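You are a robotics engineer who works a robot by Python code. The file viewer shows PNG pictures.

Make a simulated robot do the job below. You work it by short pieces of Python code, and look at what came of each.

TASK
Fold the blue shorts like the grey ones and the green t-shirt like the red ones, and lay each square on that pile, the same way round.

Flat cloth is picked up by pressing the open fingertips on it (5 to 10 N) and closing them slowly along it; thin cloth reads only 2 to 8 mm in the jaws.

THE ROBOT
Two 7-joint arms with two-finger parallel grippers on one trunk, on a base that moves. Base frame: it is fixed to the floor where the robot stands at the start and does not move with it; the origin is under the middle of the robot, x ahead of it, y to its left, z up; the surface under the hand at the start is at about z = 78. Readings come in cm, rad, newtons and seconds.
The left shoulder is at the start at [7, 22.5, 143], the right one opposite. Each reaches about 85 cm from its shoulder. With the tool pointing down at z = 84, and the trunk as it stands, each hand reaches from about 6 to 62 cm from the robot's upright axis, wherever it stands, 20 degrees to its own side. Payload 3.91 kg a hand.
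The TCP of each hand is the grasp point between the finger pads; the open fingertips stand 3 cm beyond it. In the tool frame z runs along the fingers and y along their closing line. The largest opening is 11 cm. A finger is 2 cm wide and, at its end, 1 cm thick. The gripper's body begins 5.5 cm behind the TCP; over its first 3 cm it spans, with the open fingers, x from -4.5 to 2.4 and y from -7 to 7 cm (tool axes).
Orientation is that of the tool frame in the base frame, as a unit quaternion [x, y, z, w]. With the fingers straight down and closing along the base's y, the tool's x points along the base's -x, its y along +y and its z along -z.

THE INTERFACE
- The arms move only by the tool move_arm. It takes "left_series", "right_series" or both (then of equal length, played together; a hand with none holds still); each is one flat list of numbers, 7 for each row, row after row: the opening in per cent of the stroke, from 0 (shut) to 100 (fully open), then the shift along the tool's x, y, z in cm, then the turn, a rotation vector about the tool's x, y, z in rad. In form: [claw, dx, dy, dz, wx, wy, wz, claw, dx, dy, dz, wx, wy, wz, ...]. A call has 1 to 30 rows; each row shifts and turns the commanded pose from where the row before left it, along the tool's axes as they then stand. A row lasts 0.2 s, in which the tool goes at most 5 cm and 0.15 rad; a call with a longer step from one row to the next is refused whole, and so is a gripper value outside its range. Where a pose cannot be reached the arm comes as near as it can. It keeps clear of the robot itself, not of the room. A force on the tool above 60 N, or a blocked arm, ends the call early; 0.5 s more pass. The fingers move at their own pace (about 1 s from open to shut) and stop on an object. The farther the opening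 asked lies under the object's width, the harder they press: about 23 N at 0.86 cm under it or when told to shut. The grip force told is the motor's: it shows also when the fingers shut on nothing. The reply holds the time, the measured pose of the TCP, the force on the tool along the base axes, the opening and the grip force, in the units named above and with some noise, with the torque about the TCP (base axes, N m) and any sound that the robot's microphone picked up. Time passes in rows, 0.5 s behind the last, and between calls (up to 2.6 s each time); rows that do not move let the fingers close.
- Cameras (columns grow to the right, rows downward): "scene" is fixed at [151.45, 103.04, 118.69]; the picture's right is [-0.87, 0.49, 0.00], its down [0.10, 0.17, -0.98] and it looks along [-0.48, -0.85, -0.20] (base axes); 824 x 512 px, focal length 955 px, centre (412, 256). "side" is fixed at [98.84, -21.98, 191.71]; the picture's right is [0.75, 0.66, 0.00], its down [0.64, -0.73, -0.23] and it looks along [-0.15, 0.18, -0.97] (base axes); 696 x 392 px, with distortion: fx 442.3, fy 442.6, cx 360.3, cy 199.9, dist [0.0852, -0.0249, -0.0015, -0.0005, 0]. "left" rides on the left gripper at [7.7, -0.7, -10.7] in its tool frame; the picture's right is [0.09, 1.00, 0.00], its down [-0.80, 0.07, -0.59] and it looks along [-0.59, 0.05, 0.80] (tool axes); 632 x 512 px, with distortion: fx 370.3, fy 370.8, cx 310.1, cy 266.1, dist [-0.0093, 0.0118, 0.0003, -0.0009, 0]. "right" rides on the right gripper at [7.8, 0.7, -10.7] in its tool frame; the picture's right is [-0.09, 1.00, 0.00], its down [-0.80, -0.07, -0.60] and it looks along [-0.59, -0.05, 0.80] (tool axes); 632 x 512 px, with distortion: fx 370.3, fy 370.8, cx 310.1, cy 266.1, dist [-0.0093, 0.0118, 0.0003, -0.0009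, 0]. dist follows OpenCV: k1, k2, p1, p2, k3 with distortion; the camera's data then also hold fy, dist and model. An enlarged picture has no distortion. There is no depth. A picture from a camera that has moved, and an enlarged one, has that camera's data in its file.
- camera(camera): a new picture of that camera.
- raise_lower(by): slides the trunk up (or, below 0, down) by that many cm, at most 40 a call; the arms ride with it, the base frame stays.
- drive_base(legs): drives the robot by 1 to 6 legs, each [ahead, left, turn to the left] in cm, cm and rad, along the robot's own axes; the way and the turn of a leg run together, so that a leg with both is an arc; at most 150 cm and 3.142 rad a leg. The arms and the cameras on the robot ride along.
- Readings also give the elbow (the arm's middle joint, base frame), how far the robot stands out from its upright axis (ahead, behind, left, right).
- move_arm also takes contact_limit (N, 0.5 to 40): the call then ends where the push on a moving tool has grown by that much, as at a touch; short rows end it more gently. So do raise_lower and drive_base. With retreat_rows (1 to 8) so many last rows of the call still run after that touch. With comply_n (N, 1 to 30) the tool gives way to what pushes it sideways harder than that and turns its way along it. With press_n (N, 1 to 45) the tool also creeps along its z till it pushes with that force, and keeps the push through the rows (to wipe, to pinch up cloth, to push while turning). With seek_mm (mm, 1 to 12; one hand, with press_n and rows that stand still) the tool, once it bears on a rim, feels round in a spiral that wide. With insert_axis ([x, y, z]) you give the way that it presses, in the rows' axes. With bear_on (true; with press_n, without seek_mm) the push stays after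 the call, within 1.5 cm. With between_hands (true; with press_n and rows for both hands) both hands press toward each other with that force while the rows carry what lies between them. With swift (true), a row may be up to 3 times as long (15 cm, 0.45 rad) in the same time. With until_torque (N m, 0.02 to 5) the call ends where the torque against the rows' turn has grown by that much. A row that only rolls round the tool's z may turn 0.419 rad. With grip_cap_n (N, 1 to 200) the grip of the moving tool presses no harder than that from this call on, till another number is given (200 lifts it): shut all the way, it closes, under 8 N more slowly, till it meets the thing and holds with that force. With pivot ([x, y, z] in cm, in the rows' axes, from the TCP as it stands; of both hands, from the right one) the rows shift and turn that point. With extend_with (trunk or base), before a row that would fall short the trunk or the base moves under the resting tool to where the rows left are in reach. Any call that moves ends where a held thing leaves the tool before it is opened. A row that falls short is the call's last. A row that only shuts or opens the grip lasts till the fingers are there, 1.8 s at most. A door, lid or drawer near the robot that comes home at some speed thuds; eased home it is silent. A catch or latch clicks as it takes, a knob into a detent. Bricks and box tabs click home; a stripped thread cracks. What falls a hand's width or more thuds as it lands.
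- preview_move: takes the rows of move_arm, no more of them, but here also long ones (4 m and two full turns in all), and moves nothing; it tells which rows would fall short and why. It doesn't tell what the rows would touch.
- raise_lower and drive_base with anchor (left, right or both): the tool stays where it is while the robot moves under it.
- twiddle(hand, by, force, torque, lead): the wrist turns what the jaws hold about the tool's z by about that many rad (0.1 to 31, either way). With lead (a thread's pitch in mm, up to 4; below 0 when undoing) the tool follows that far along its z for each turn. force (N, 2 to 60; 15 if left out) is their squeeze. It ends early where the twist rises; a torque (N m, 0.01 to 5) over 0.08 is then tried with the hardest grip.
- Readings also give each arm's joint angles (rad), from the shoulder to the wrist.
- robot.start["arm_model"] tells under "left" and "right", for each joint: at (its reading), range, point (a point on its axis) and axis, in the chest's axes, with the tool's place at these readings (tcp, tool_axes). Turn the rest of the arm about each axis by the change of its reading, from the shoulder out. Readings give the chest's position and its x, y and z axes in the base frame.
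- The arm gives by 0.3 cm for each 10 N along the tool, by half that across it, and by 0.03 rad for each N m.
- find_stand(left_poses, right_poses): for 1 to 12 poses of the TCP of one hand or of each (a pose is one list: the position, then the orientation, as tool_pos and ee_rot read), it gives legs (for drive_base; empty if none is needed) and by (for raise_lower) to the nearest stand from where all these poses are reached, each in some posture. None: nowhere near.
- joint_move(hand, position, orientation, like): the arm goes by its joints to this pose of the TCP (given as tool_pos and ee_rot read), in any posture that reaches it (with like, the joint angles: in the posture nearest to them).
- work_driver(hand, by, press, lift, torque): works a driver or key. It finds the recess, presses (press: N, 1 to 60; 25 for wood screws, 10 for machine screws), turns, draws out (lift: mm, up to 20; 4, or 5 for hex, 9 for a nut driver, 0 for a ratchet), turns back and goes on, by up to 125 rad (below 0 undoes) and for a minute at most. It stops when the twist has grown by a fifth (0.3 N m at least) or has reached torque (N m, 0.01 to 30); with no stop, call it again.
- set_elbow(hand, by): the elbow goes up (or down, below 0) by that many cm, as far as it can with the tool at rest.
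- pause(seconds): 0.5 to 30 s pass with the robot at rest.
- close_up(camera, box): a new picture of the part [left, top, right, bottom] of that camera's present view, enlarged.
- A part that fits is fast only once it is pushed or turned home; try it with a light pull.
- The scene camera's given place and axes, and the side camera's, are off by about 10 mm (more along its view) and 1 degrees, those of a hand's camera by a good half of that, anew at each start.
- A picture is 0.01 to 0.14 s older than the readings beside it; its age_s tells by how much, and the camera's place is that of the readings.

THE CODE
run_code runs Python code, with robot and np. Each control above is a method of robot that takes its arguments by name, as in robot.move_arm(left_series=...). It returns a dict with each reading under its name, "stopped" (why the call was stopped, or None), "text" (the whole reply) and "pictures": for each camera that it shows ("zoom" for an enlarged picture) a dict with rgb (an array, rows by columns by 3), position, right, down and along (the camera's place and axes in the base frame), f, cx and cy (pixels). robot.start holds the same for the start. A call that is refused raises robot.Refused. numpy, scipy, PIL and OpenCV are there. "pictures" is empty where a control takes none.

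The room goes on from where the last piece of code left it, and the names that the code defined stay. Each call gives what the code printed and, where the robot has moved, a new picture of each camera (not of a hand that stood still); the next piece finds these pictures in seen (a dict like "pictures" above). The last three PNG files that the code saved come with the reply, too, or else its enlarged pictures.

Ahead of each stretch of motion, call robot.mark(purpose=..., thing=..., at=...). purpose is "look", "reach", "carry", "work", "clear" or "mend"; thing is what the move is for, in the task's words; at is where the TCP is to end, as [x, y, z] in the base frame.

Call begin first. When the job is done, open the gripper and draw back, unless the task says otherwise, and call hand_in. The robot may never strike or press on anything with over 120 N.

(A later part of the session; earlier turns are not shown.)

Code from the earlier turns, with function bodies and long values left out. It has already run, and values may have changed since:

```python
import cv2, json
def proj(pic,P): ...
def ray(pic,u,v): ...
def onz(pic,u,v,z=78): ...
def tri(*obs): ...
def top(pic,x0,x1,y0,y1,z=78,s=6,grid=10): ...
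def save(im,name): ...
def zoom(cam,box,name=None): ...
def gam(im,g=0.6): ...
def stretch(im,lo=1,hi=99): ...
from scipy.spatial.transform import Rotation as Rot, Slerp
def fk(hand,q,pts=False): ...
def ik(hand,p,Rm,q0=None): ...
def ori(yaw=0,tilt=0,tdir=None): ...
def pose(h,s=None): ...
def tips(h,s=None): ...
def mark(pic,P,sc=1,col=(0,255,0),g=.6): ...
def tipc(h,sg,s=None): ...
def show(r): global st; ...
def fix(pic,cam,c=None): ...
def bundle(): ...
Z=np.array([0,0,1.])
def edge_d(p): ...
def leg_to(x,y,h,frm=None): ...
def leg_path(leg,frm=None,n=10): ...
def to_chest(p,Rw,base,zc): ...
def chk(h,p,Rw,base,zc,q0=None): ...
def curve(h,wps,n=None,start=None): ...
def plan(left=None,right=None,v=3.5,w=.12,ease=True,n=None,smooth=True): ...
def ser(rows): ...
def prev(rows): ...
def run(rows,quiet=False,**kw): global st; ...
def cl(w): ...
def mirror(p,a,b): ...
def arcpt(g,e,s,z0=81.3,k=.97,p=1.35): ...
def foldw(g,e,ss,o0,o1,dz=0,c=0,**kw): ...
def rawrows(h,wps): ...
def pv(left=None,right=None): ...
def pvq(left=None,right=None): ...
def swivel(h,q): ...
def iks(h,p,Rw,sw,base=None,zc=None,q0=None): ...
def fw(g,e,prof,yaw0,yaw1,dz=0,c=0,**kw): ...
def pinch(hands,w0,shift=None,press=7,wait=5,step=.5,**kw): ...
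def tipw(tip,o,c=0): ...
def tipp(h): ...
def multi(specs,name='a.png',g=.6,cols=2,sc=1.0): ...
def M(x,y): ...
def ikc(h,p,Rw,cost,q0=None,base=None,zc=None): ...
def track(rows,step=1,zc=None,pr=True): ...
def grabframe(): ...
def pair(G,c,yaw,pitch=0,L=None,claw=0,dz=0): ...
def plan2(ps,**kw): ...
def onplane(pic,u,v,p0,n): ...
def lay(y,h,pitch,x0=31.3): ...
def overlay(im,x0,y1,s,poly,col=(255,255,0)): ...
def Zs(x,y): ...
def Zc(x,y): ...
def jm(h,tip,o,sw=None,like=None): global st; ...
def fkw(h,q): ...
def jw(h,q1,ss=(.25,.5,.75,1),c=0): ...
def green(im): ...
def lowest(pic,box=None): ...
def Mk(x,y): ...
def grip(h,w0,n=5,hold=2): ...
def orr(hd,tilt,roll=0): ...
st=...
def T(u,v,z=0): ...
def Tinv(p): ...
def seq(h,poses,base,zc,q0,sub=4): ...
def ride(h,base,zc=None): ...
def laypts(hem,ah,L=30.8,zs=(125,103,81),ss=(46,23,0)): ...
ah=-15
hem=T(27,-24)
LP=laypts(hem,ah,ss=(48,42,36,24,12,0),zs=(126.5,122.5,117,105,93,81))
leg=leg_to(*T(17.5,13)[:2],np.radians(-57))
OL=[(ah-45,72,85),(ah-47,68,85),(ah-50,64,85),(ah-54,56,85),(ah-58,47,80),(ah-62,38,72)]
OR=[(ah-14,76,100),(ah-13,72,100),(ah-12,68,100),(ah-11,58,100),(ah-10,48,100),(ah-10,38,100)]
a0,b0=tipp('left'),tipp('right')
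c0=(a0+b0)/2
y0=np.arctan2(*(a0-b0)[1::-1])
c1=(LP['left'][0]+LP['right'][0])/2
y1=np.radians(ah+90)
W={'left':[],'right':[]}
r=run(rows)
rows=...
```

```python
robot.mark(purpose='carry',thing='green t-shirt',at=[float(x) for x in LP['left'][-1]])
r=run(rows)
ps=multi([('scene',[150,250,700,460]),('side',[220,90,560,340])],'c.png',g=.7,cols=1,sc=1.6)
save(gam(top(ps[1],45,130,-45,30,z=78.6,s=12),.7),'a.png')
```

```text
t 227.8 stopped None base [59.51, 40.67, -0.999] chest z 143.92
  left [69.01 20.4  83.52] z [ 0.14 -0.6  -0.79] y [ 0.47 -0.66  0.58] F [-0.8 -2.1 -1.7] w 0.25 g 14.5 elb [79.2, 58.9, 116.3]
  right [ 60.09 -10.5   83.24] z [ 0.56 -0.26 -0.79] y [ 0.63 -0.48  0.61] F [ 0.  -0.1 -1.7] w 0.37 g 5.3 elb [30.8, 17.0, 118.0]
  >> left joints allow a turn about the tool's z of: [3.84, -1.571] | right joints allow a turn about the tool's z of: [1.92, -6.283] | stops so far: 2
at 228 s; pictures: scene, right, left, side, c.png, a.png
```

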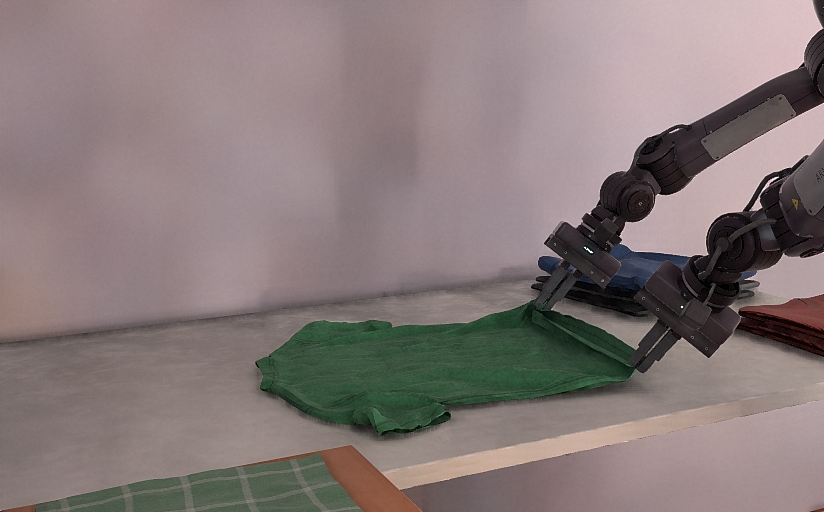

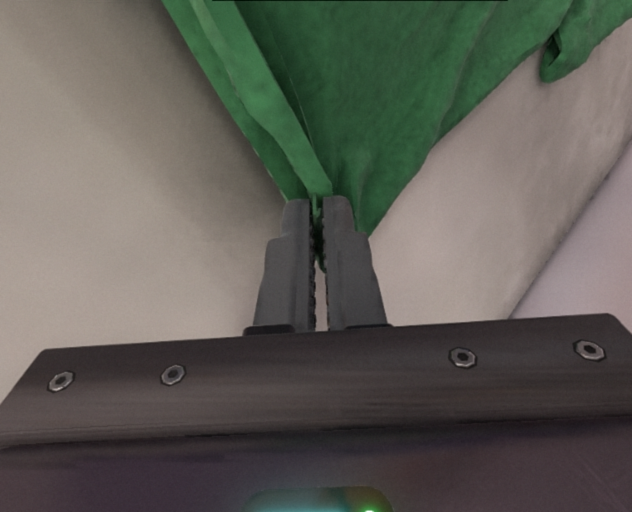

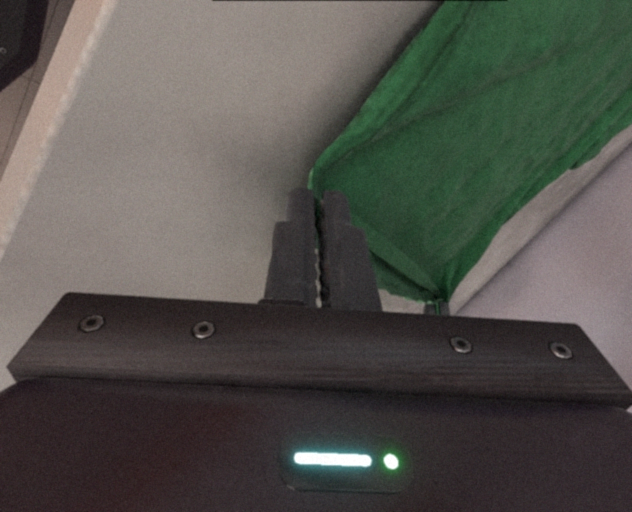

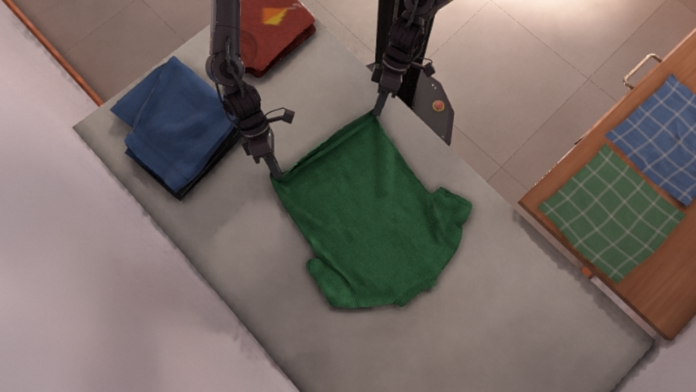

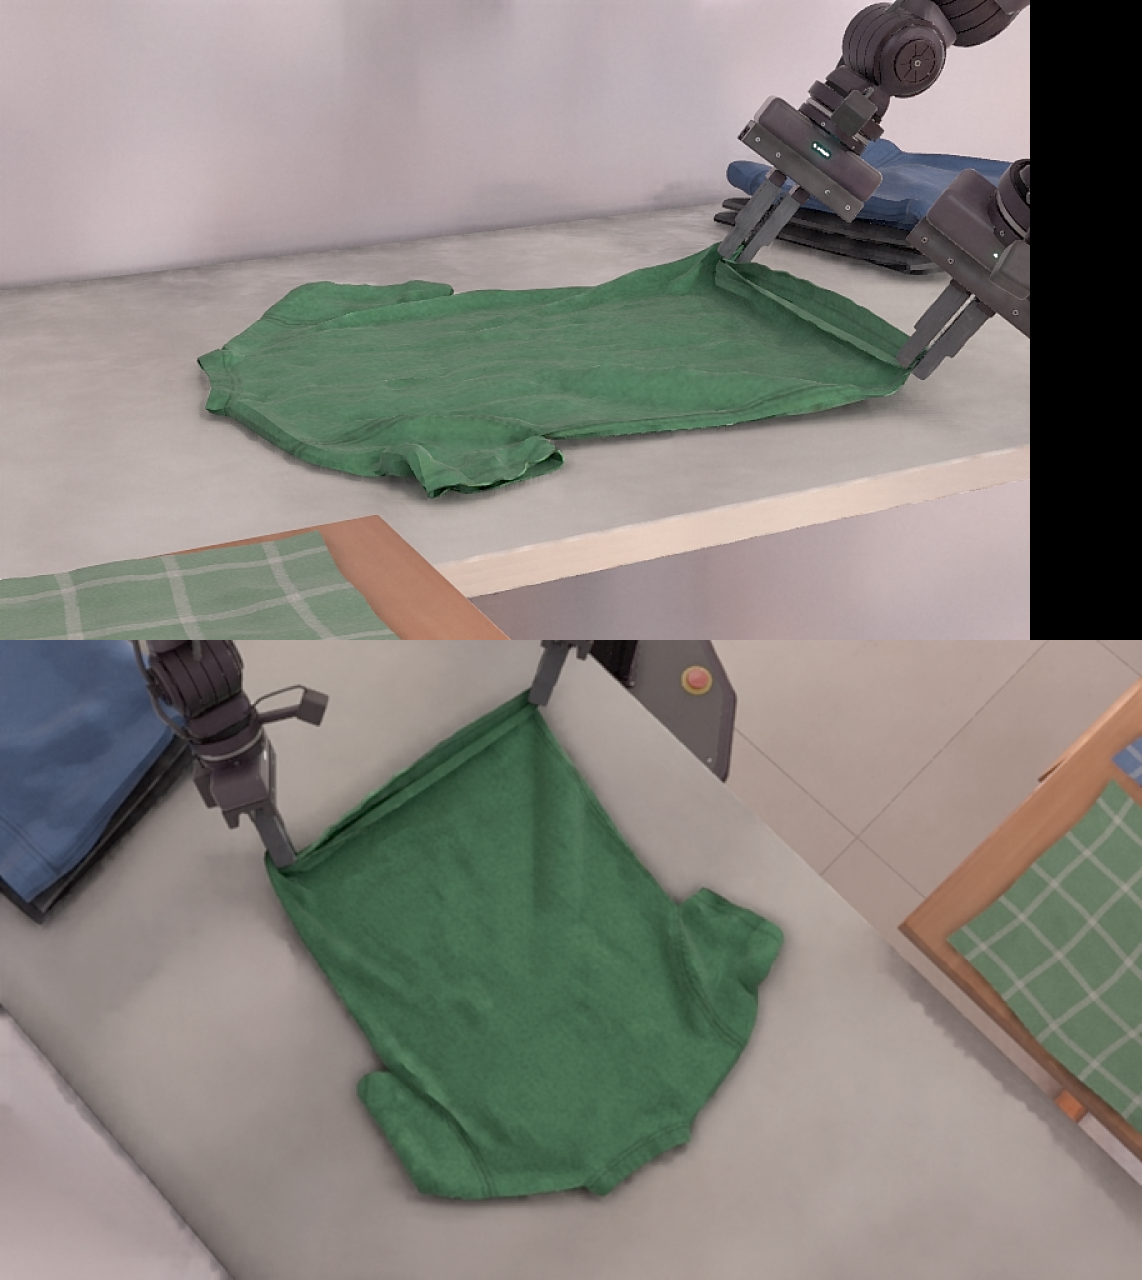

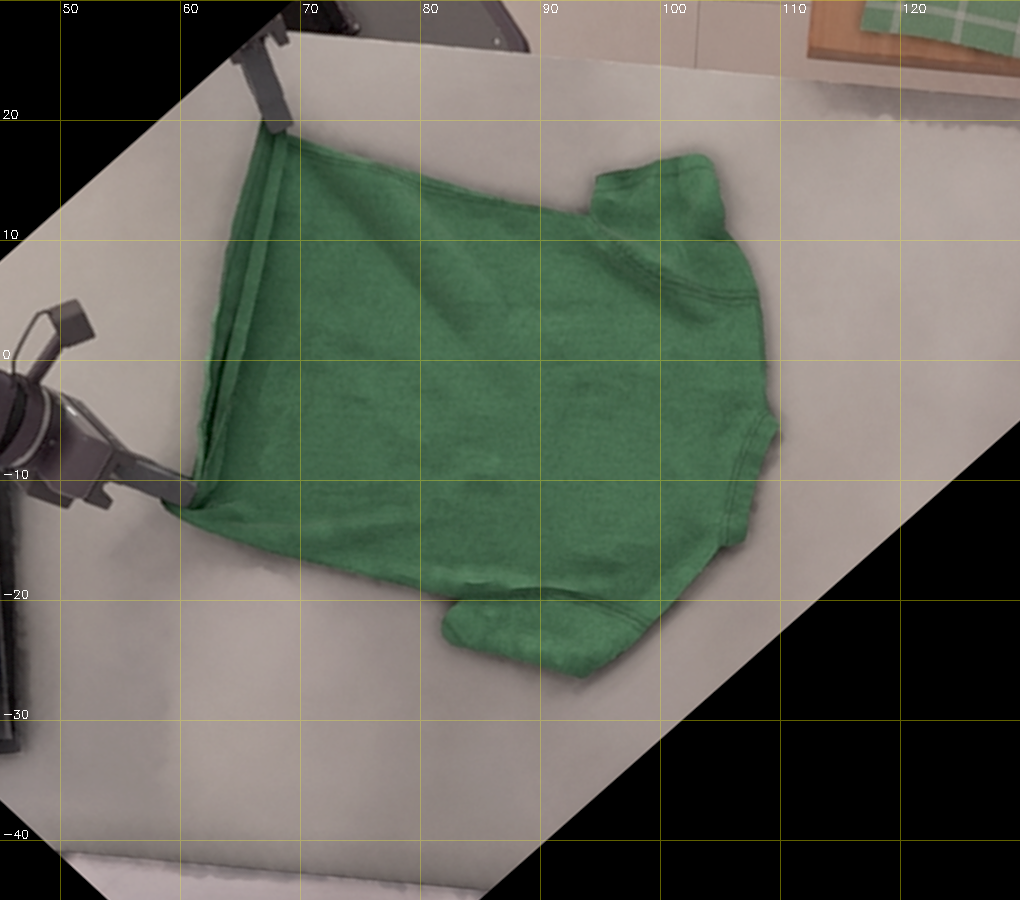

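```python
ps=multi([('scene',[500,280,680,400]),('side',[255,95,405,200]),('right',[100,0,632,300]),('left',[250,0,632,330]),('scene',[250,300,460,440]),('side',[290,235,410,320])],'c.png',g=.6,cols=2,sc=1.3)
```

```text
at 228 s; pictures: c.png
```

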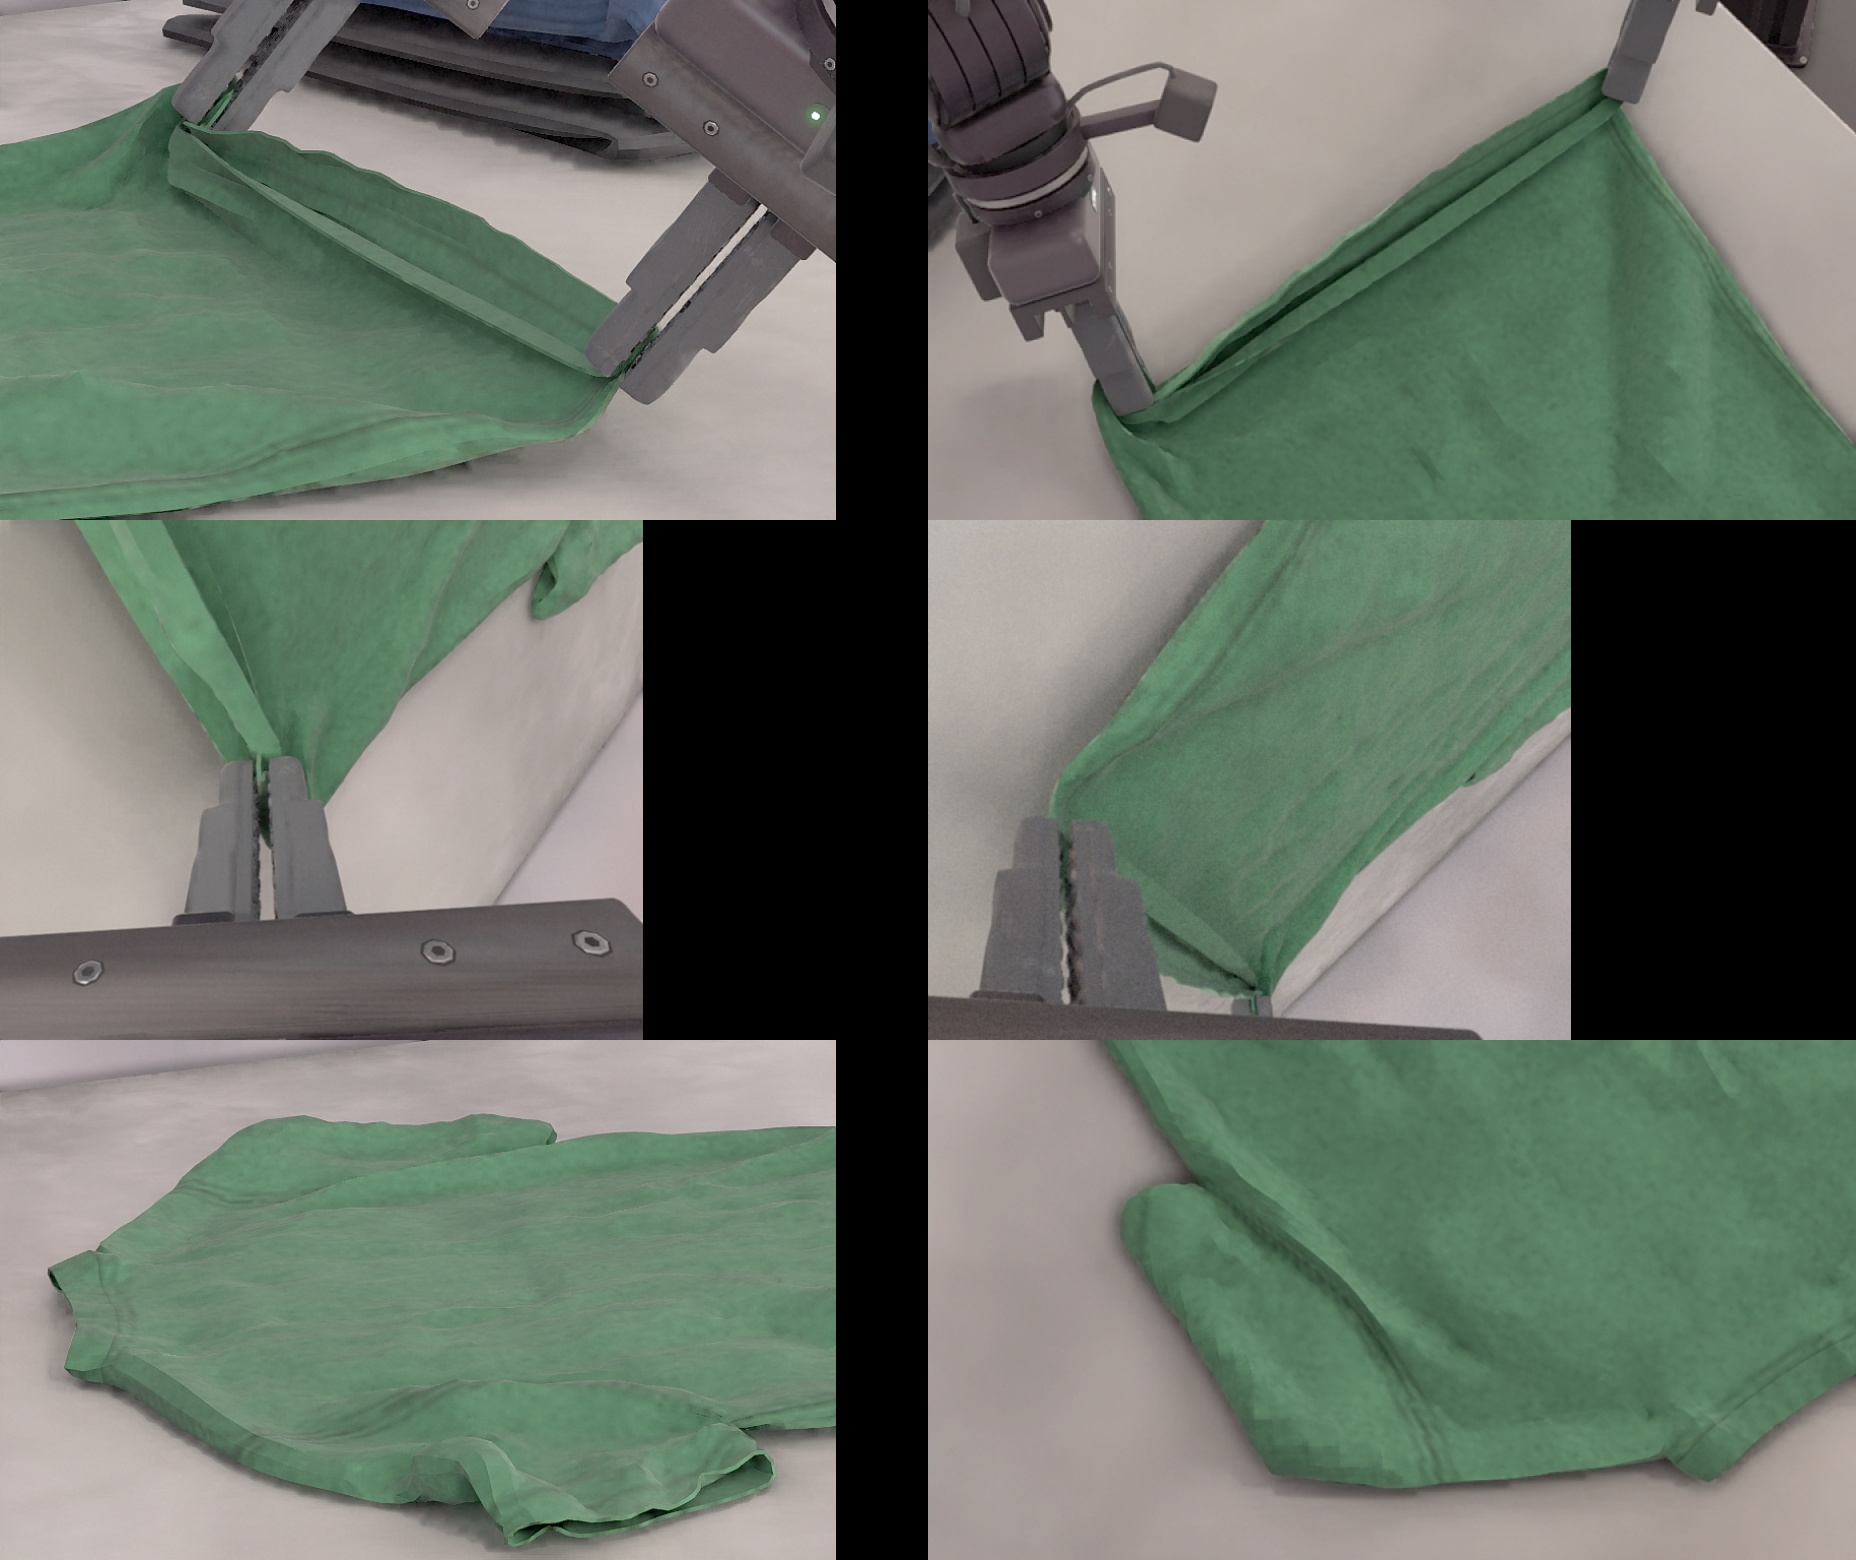

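```python
ang=np.radians(-17.4);A=np.array([np.cos(ang),np.sin(ang),0]);N=np.array([-A[1],A[0],0]);C0=np.array([108,-10.5,0])
def S(a,n,z=0): return C0+a*A+n*N+z*Z
def Sinv(p): d=np.r_[np.array(p,float)[:2],0]-C0; return np.array([d@A,d@N])
print(Sinv(tipp('left')),Sinv(tipp('right')))
hN=-107.4
for base,zc in[((77,37,np.radians(-100)),132),((77,37,np.radians(-95)),130)]:
    print(base,edge_d(base))
    P=[tipw(S(-12,-18.5,z),orr(hN,t,90))[:2] for z,t in[(90,15),(78.3,0)]]+[tipw(S(-12,-10,87),orr(hN,25,90))[:2],tipw(S(-12,-2,81),orr(hN,50,90))[:2]]
    P+=[tipw(S(-13,22,88),orr(hN,10,90))[:2],tipw(S(-13,22,78.3),orr(hN,0,90))[:2],tipw(S(-13,10,90),orr(hN,-20,90))[:2],tipw(S(-13,-3,82),orr(hN,-35,90))[:2]]
    print(seq('left',P,base,zc,[0,.6,0,1.8,0,-.8,-1.2]))
    P=[tipw(S(-49,-14.7,80),orr(-25,38,100))[:2],tipw(S(-49,-10,84),orr(-45,35,20))[:2],tipw(S(-49,-5,81),orr(-60,38,-70))[:2]]
    P+=[tipw(S(-45,15,88),orr(hN,10,-90))[:2],tipw(S(-45,15,78.3),orr(hN,0,-90))[:2],tipw(S(-45,8,81),orr(hN,-35,-90))[:2]]
    print(seq('right',P,base,zc,st['right_joint angles']))
```

```text
[-45.52  16.24] [-43.88 -14.56]
(77, 37, np.float64(-1.7453292519943295)) 10.356833031688076
[[  0.3   -0.03   0.15   1.53  -0.29  -1.57  -1.55   0.    17.62  22.03 104.01]
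 [  0.5    0.05   0.03   0.95  -0.21  -1.45  -1.54   0.    22.84  24.06 106.69]
 [ -0.09  -0.12   0.26   1.87  -0.38  -1.34  -1.61   0.     5.97  19.58 102.12]
 [ -0.52  -0.23   0.43   1.89  -0.54  -0.48  -1.7    0.    -6.21  16.54 105.56]
 [ -0.91   0.03   0.61   2.47  -1.45  -1.    -0.57   0.   -15.87  24.68 112.3 ]
 [ -0.81   0.15   0.35   2.13  -1.09  -1.17  -0.79   0.   -13.29  27.7  110.19]
 [ -0.35   0.04   0.09   2.15  -0.    -1.99  -1.78   3.7   -1.64  24.04 103.19]
 [  0.36   0.06  -0.05   1.1    0.    -1.99  -1.7    2.7   19.3   24.31 104.78]]
[[  0.34   0.5   -0.46   1.26  -1.13  -0.31   1.91   0.    17.47  36.11 107.51]
 [  0.19   0.79  -0.66   1.8   -0.8   -0.45   1.09   0.    12.56  42.85 110.74]
 [  0.2    0.95  -1.08   1.94  -0.2   -0.54  -0.36   0.    11.38  45.92 113.85]
 [ -0.17   0.53  -1.01   2.3   -0.33  -1.7   -0.02   0.     3.31  36.2  105.52]
 [ -0.32   0.37  -0.78   1.99  -0.35  -1.5   -0.25   0.    -0.91  31.98 104.57]
 [ -0.16  -0.21  -0.26   1.61   0.    -1.99  -1.14   2.1    4.12  15.74 102.85]]
(77, 37, np.float64(-1.6580627893946132)) 10.356833031688076
[[  0.38  -0.06   0.05   1.48  -0.25  -1.6   -1.57   0.    19.64  20.9  102.93]
 [  0.57  -0.01  -0.05   0.9   -0.18  -1.47  -1.56   0.    24.7   22.19 105.93]
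 [ -0.03  -0.11   0.15   1.86  -0.32  -1.4   -1.63   0.     7.82  19.47 100.14]
 [ -0.48  -0.24   0.36   1.92  -0.55  -0.57  -1.73   0.    -5.1   16.08 103.15]
 [ -0.74  -0.38   0.67   2.49  -1.45  -1.23  -1.03   1.8  -11.16  12.54 108.03]
 [ -0.65  -0.14   0.47   2.16  -1.27  -1.39  -0.98   0.    -9.92  19.28 105.2 ]
 [ -0.3    0.07  -0.01   2.16  -0.    -1.99  -1.77   5.    -0.2   24.72 100.85]
 [  0.45   0.01  -0.13   1.02   0.    -1.99  -1.7    3.5   21.73  22.72 103.98]]
[[  0.24   0.62  -0.37   1.42  -1.14  -0.28   2.01   0.    14.45  39.19 106.29]
 [  0.07   0.89  -0.53   1.92  -0.8   -0.44   1.17   0.     9.78  45.19 110.62]
 [  0.03   1.05  -0.91   2.04  -0.18  -0.56  -0.33   0.     8.42  47.67 113.77]
 [ -0.23   0.56  -0.96   2.38  -0.31  -1.75   0.01   0.     1.94  37.06 104.21]
 [ -0.4    0.39  -0.72   2.09  -0.3   -1.54  -0.25   0.    -2.9   32.75 103.49]
 [ -0.24  -0.21  -0.2    1.76   0.    -1.99  -1.14   3.1    1.58  15.98 101.14]]
at 228 s; pictures: none, as the robot has not moved
```

```python
oL=pose('left')[1];oR=pose('right')[1]
tl=S(-47.2,16.1,80.1);tr=S(-45.9,-14.7,80.0)
robot.mark(purpose='carry',thing='green t-shirt',at=[float(x) for x in tl])
rows=plan(left=[tipw(tl,oL,0)],right=[tipw(tr,oR,0)],v=1.0,ease=False)
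rows['left']=np.vstack([rows['left'],[[cl(2.0),0,0,0,0,0,0]]*3]);rows['right']=np.vstack([rows['right'],[[0]*7]*3])
r=run(rows,quiet=True)
zl=oL.apply([0,0,1])
dest=np.array([100,12,104.])
robot.mark(purpose='clear',thing='green t-shirt',at=[float(x) for x in dest])
rows=plan(left=[tipw(tl-2.5*zl-1.5*A,oL,cl(2.2)),tipw(tl-6*zl-1*A+4*Z,oL,cl(3)),tipw([82,20,98],orr(-70,32,82),cl(4)),tipw(dest,orr(-64,28,90),cl(4.4))],v=4.2)
pr=prev(rows);track(rows,2)
if 'every row' in pr['text']: r=run(rows)
ps=multi([('scene',[150,250,700,460]),('side',[220,90,560,340])],'c.png',g=.7,cols=1,sc=1.6)
save(gam(top(ps[1],45,130,-45,30,z=78.6,s=12),.7),'a.png')
```

```text
rows 14 | every row is in reach
left q4 [1.45 1.75 1.97 2.17 2.27 2.28 2.17] 
  q5 [0.74 0.88 0.97 0.93 0.74 0.37 0.2 ] 
  q6 [-0.34 -0.4  -0.55 -0.79 -1.02 -1.2  -1.36] 
  q7 [-1.18 -1.35 -1.53 -1.6  -1.56 -1.6  -1.75] 
  elbF [-6. -9. -9. -7. -5. -6. -1.] elbL [25. 28. 30. 33. 35. 29. 23.] err 0.0 min elbow z 114.4
t 233.0 stopped None base [59.51, 40.67, -0.999] chest z 143.98
  left [ 99.47  13.25 106.55] z [ 0.2  -0.42 -0.89] y [ 0.39 -0.79  0.46] F [-1.3  1.6 -1.9] w 4.34 g 0.1 elb [79.0, 52.2, 114.5]
  right [ 58.12 -10.04  82.39] z [ 0.56 -0.26 -0.79] y [ 0.63 -0.49  0.61] F [-1.7 -0.5 -3.6] w 0.37 g 5.1 elb [30.0, 17.5, 118.4]
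  >> left joints allow a turn about the tool's z of: [3.491, -2.094] | stops so far: 2
at 233 s; pictures: scene, right, left, side, c.png, a.png
```

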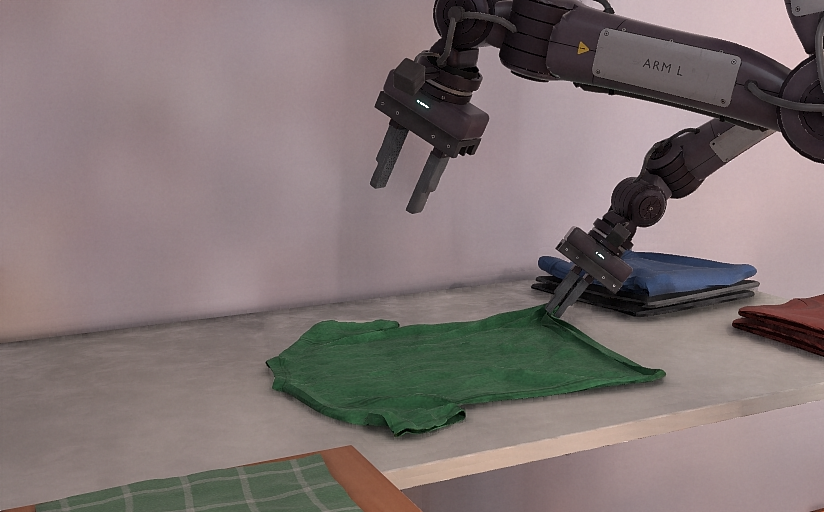

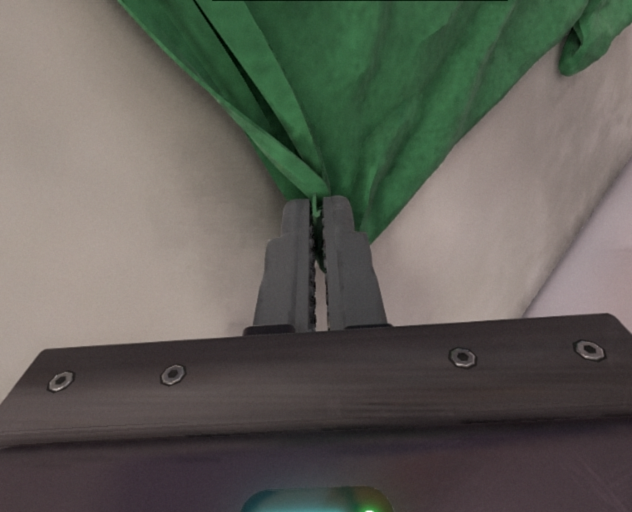

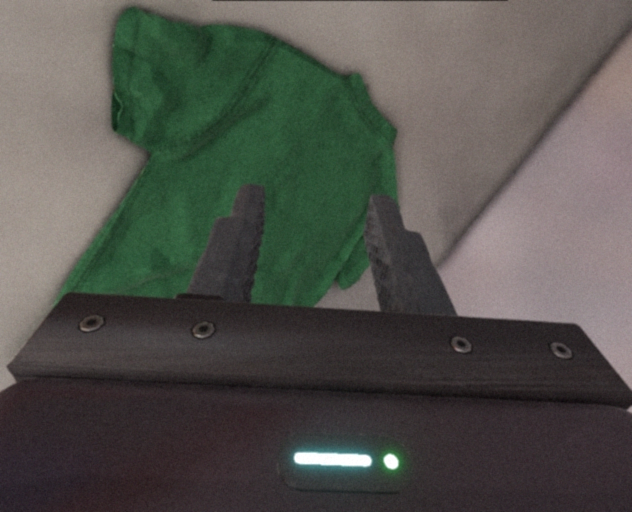

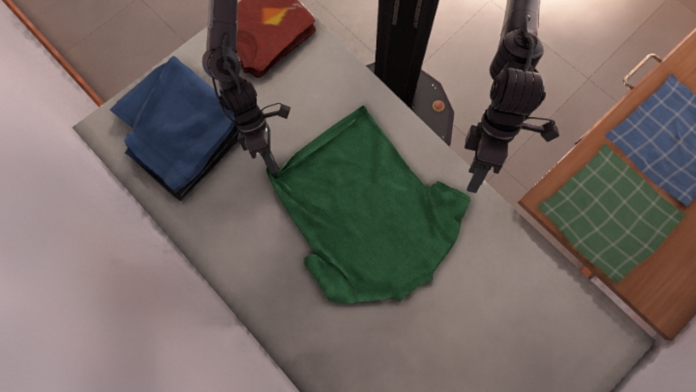

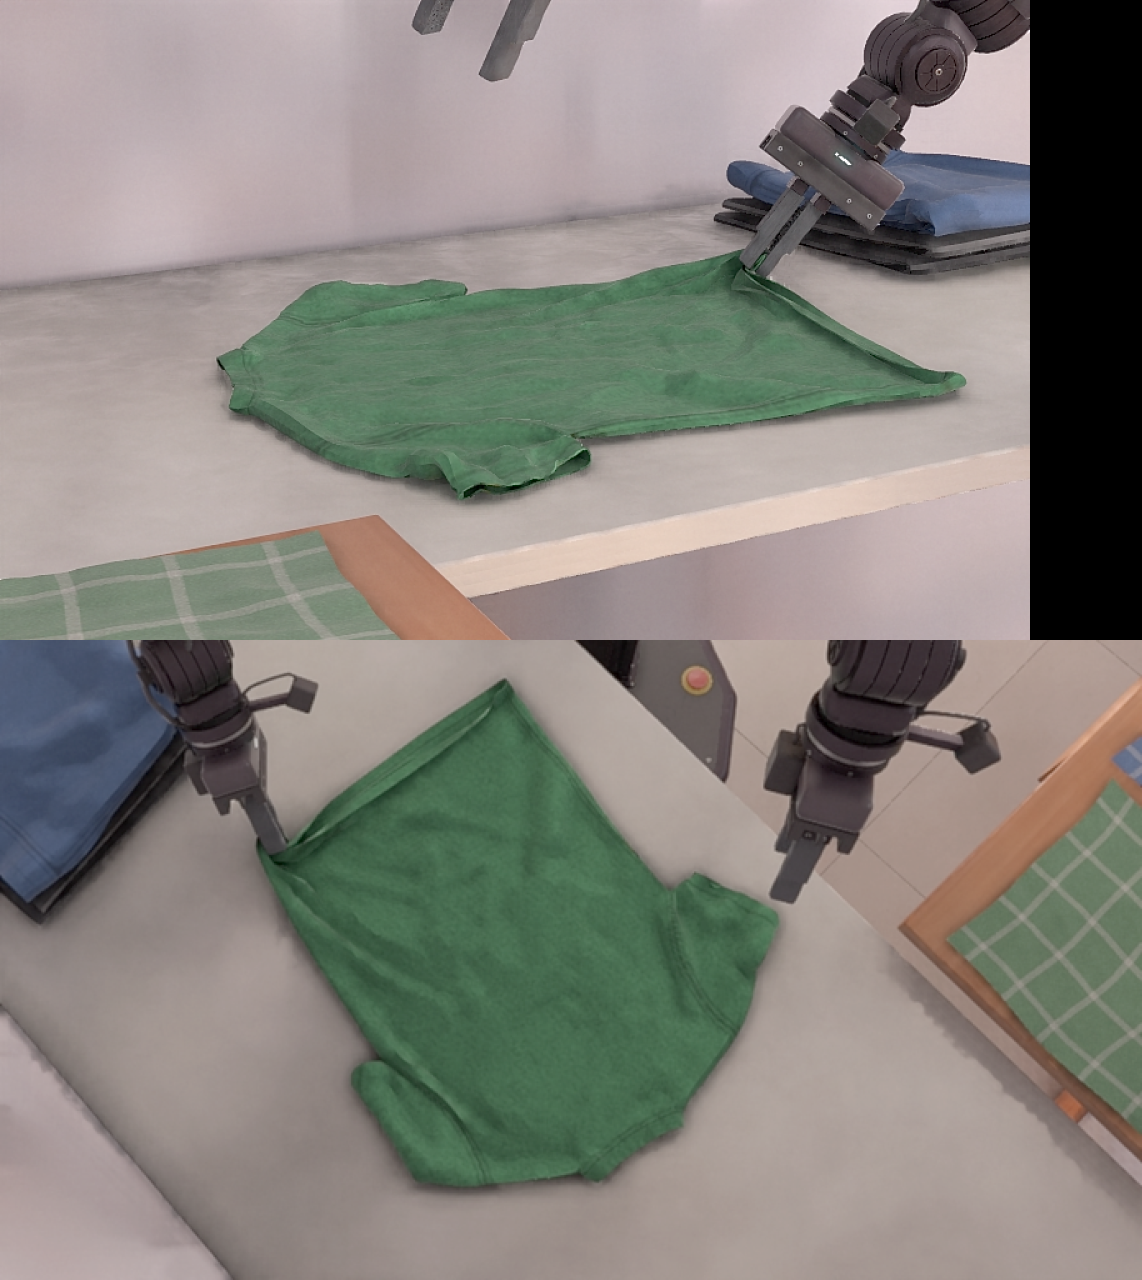

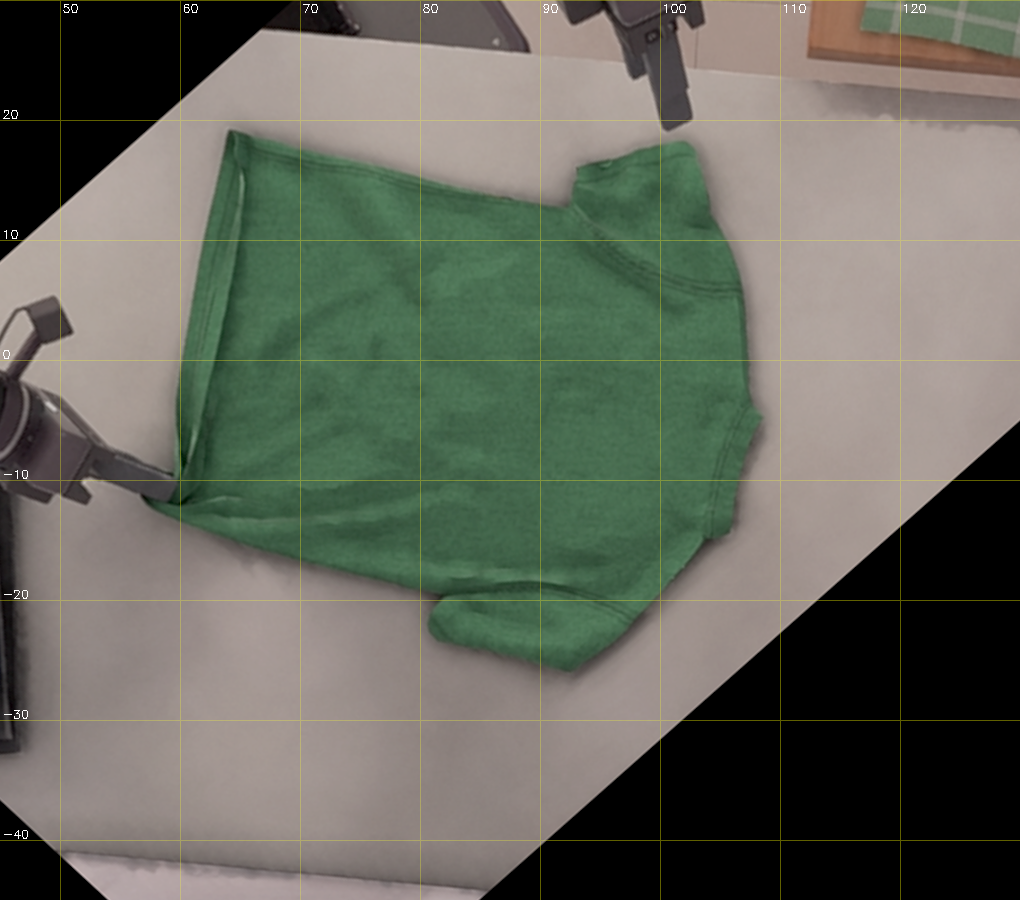

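```python
show(st)
def topS(pic,a0=-54,a1=6,n0=-30,n1=30,z=78.6,s=14,lines=(9.75,-9.75,0),g=.7):
    aa=a0+(np.arange(int((a1-a0)*s))+.5)/s;nn=n1-(np.arange(int((n1-n0)*s))+.5)/s
    X,Y=np.meshgrid(aa,nn);P=C0+X.ravel()[:,None]*A+Y.ravel()[:,None]*N+z*Z
    uv=np.nan_to_num(proj(pic,P),nan=-100).astype(np.float32).reshape(X.shape+(2,))
    im=gam(cv2.remap(np.ascontiguousarray(pic['rgb']),uv[...,0],uv[...,1],cv2.INTER_CUBIC),g);ov=im.copy()
    for x in range(int(np.ceil(a0/5)*5),int(a1)+1,5): cv2.line(ov,(int((x-a0)*s),0),(int((x-a0)*s),im.shape[0]),(255,255,0),1)
    for y in range(int(np.ceil(n0/5)*5),int(n1)+1,5): cv2.line(ov,(0,int((n1-y)*s)),(im.shape[1],int((n1-y)*s)),(255,255,0),1)
    im=cv2.addWeighted(ov,.2,im,.8,0)
    for x in range(int(np.ceil(a0/5)*5),int(a1)+1,5): cv2.putText(im,str(x),(int((x-a0)*s)+2,12),0,.4,(255,255,255),1)
    for y in range(int(np.ceil(n0/5)*5),int(n1)+1,5): cv2.putText(im,str(y),(2,int((n1-y)*s)-2),0,.4,(255,255,255),1)
    for y in lines:
        for x in range(0,im.shape[1],12): cv2.line(im,(x,int((n1-y)*s)),(x+4,int((n1-y)*s)),(255,80,80),1)
    return im
C0=np.array([107.1,-9.7,0]);ang=np.radians(-16.3);A=np.array([np.cos(ang),np.sin(ang),0]);N=np.array([-A[1],A[0],0])
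pS=fix(zoom('side',[250,90,490,320]),'side');save(topS(pS,s=18),'a.png')
print(Sinv(tipp('right')))
leg=leg_to(77,37,np.radians(-100));print(leg);print(leg_path(leg,n=5))
```

```text
t 233.0 stopped None base [59.51, 40.67, -0.999] chest z 143.98
  left [ 99.47  13.25 106.55] z [ 0.2  -0.42 -0.89] y [ 0.39 -0.79  0.46] F [-1.3  1.6 -1.9] w 4.34 g 0.1 elb [79.0, 52.2, 114.5]
  right [ 58.12 -10.04  82.39] z [ 0.56 -0.26 -0.79] y [ 0.63 -0.49  0.61] F [-1.7 -0.5 -3.6] w 0.37 g 5.1 elb [30.0, 17.5, 118.4]
  >> left joints allow a turn about the tool's z of: [3.491, -2.094] | stops so far: 2
[-45.08 -14.34]
[7.2154050991704475, 16.80932291064537, -0.7463292519943295]
[[63.15 41.   -1.15 13.04]
 [66.8  40.79 -1.3  13.17]
 [70.38 40.04 -1.45 12.76]
 [73.8  38.77 -1.6  11.82]
 [77.   37.   -1.75 10.36]]
at 233 s; pictures: a.png
```

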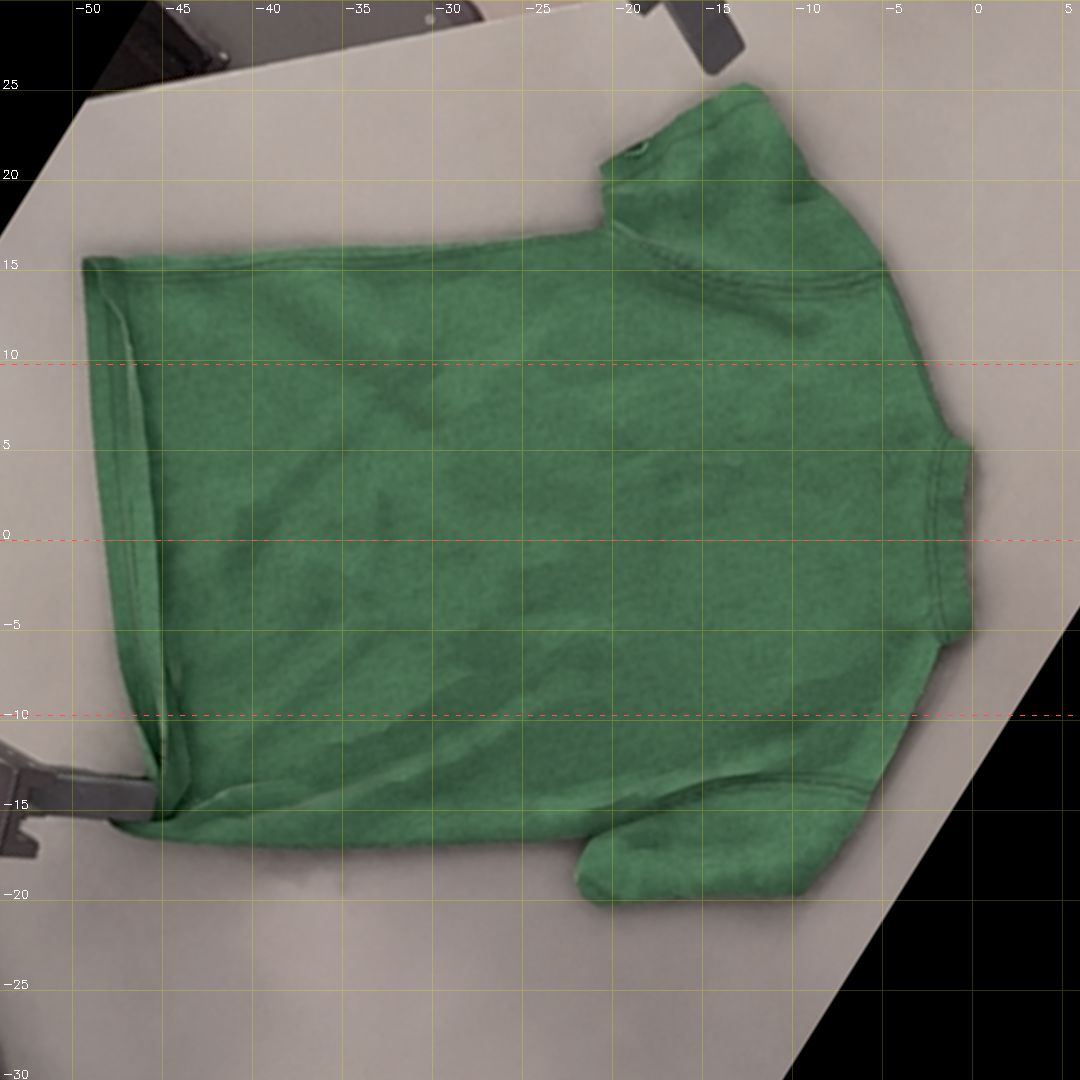

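```python
gL=S(-11.3,-18.4,78.3)
robot.mark(purpose='reach',thing='far sleeve of the green t-shirt',at=[float(x) for x in gL+3*Z])
r=robot.drive_base(legs=[leg],anchor='right');show(r)
if not r['stopped']:
    r=robot.raise_lower(by=-11,anchor='right');show(r)
print(st['left_joint angles'],st['right_joint angles'],Sinv(tipp('right')),Sinv(tipp('left')),tipp('left'))
ps=multi([('left',None),('right',None),('scene',[230,270,690,460]),('side',[250,90,490,320])],'c.png',g=.65,cols=2,sc=1.2)
```

```text
t 239.5 stopped None base [77.54, 37.6, -1.724] chest z 143.98
  left [ 88.49  -9.72 106.59] z [-0.13 -0.45 -0.88] y [-0.24 -0.85  0.47] F [-2.2 -1.2 -0.8] w 4.34 g 0.0 elb [99.3, 33.1, 114.5]
  right [ 59.01 -10.19  82.31] z [ 0.57 -0.25 -0.78] y [ 0.63 -0.48  0.61] F [-1.7  1.2 -2.9] w 0.37 g 4.9 elb [44.8, 20.5, 119.0]
  >> stops so far: 2
t 241.6 stopped None base [77.53, 37.61, -1.724] chest z 132.92
  left [88.5  -9.76 95.61] z [-0.13 -0.45 -0.88] y [-0.24 -0.85  0.47] F [-0.7  0.5 -0.5] w 4.34 g 0.1 elb [99.3, 33.0, 103.4]
  right [ 59.01 -10.15  82.42] z [ 0.57 -0.25 -0.78] y [ 0.63 -0.48  0.61] F [-0.4  1.2 -2.8] w 0.37 g 4.5 elb [40.5, 24.8, 107.9]
  >> stops so far: 2
[-0.26, -0.002, -0.108, 2.142, 0.073, -1.393, -1.67] [0.365, 0.443, -0.489, 1.227, -1.098, -0.335, 1.904] [-44.19 -14.16] [-17.84  -6.68] [ 88.1  -11.1   92.96]
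at 242 s; pictures: scene, right, left, side, c.png
```

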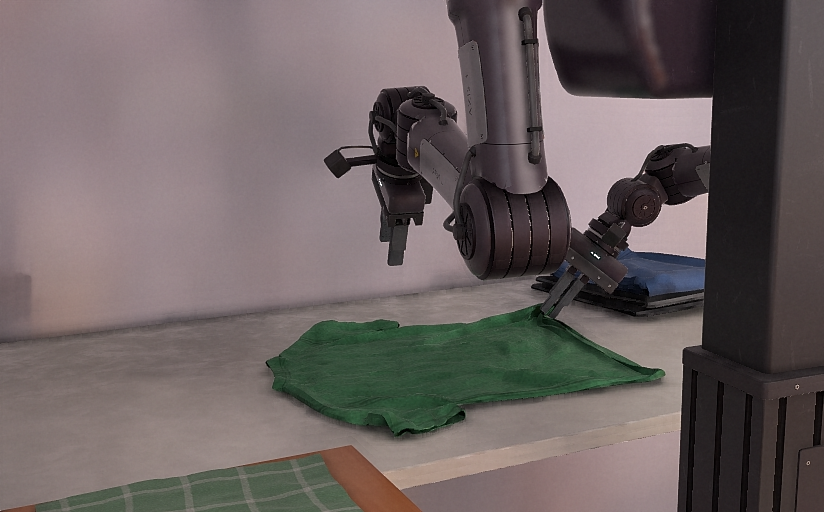

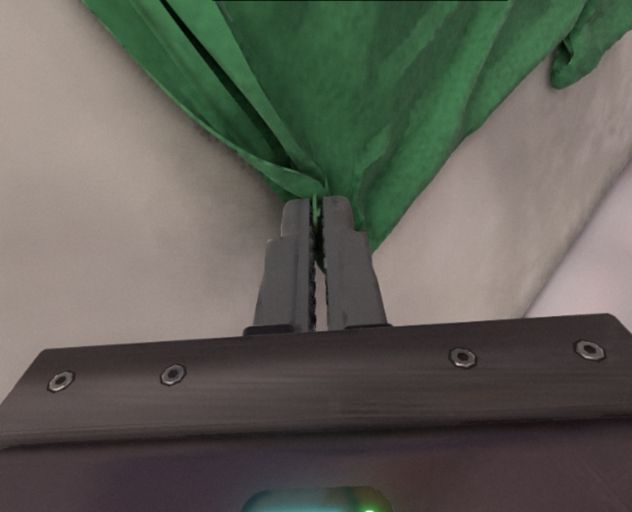

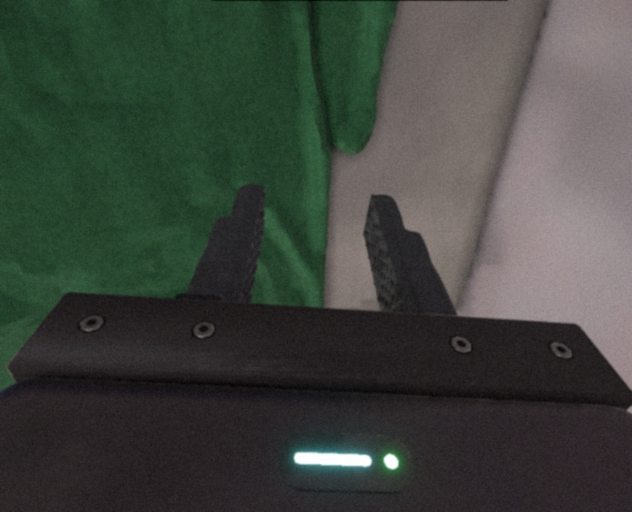

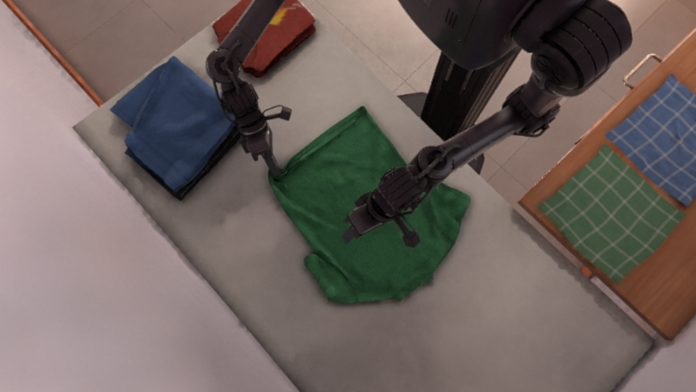

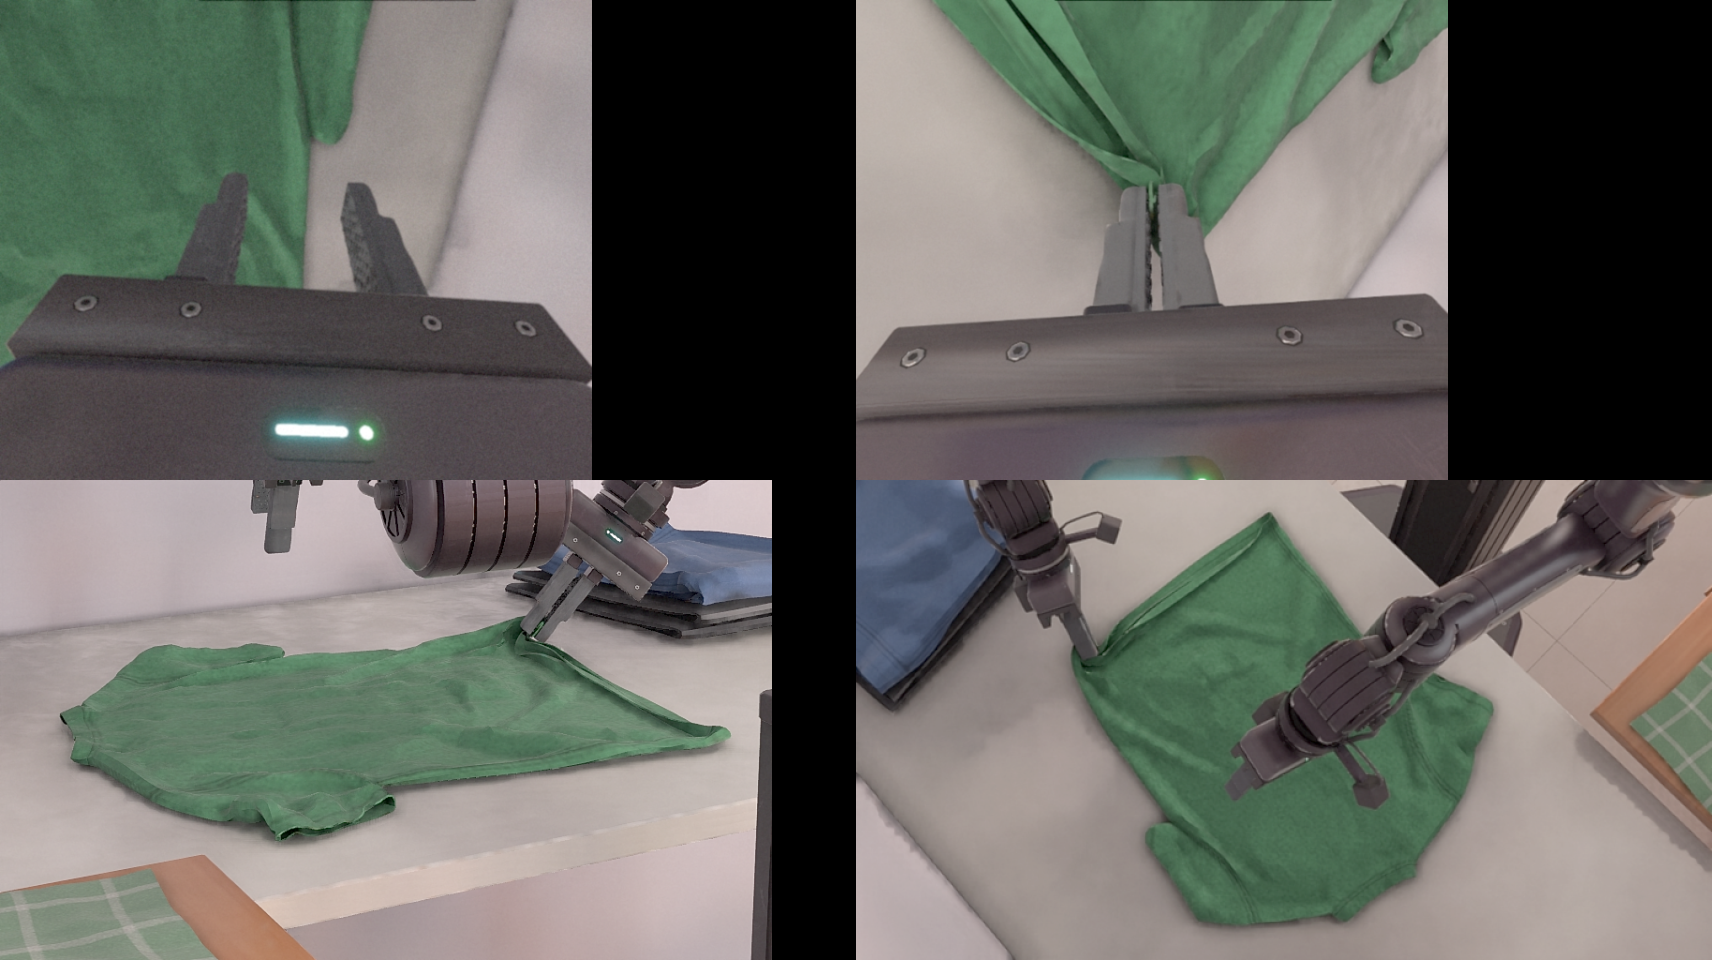

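```python
hN=np.degrees(ang)-90
oL=orr(hN,0,90)
rows=plan(left=[tipw(S(-12.5,-16,87.5),orr(hN,8,90),cl(4.4)),tipw(S(-11.5,-18.4,82.3),oL,cl(4.4))],v=3.5)
pr=prev(rows);track(rows,2)
if 'every row' in pr['text']: r=run(rows)
ps=multi([('left',None),('right',[380,0,632,200]),('scene',[240,280,440,400]),('side',[280,220,420,330])],'c.png',g=.6,cols=2,sc=1.3)
save(topS(ps[0],-28,2,-30,0,z=79,s=25),'a.png')
```

```text
rows 7 | every row is in reach
left q4 [2.04 1.72 1.35 1.02] 
  q5 [0.06 0.04 0.03 0.03] 
  q6 [-1.46 -1.58 -1.6  -1.53] 
  q7 [-1.69 -1.73 -1.74 -1.73] 
  elbF [ 4. 13. 19. 23.] elbL [22. 21. 22. 22.] err 0.0 min elbow z 103.0
t 244.1 stopped None base [77.53, 37.61, -1.724] chest z 132.95
  left [ 90.81 -24.06  85.22] z [ 0.  0. -1.] y [-0.28 -0.96 -0.  ] F [ 0.6  0.8 -1.2] w 4.34 g 0.0 elb [96.4, 11.9, 107.2]
  right [ 59.03 -10.18  82.39] z [ 0.57 -0.25 -0.78] y [ 0.63 -0.48  0.61] F [-0.8  1.3 -2.9] w 0.37 g 4.7 elb [40.5, 24.9, 107.9]
  >> left joints allow a turn about the tool's z of: [3.84, -4.538] | stops so far: 2
at 244 s; pictures: scene, left, side, c.png, a.png
```

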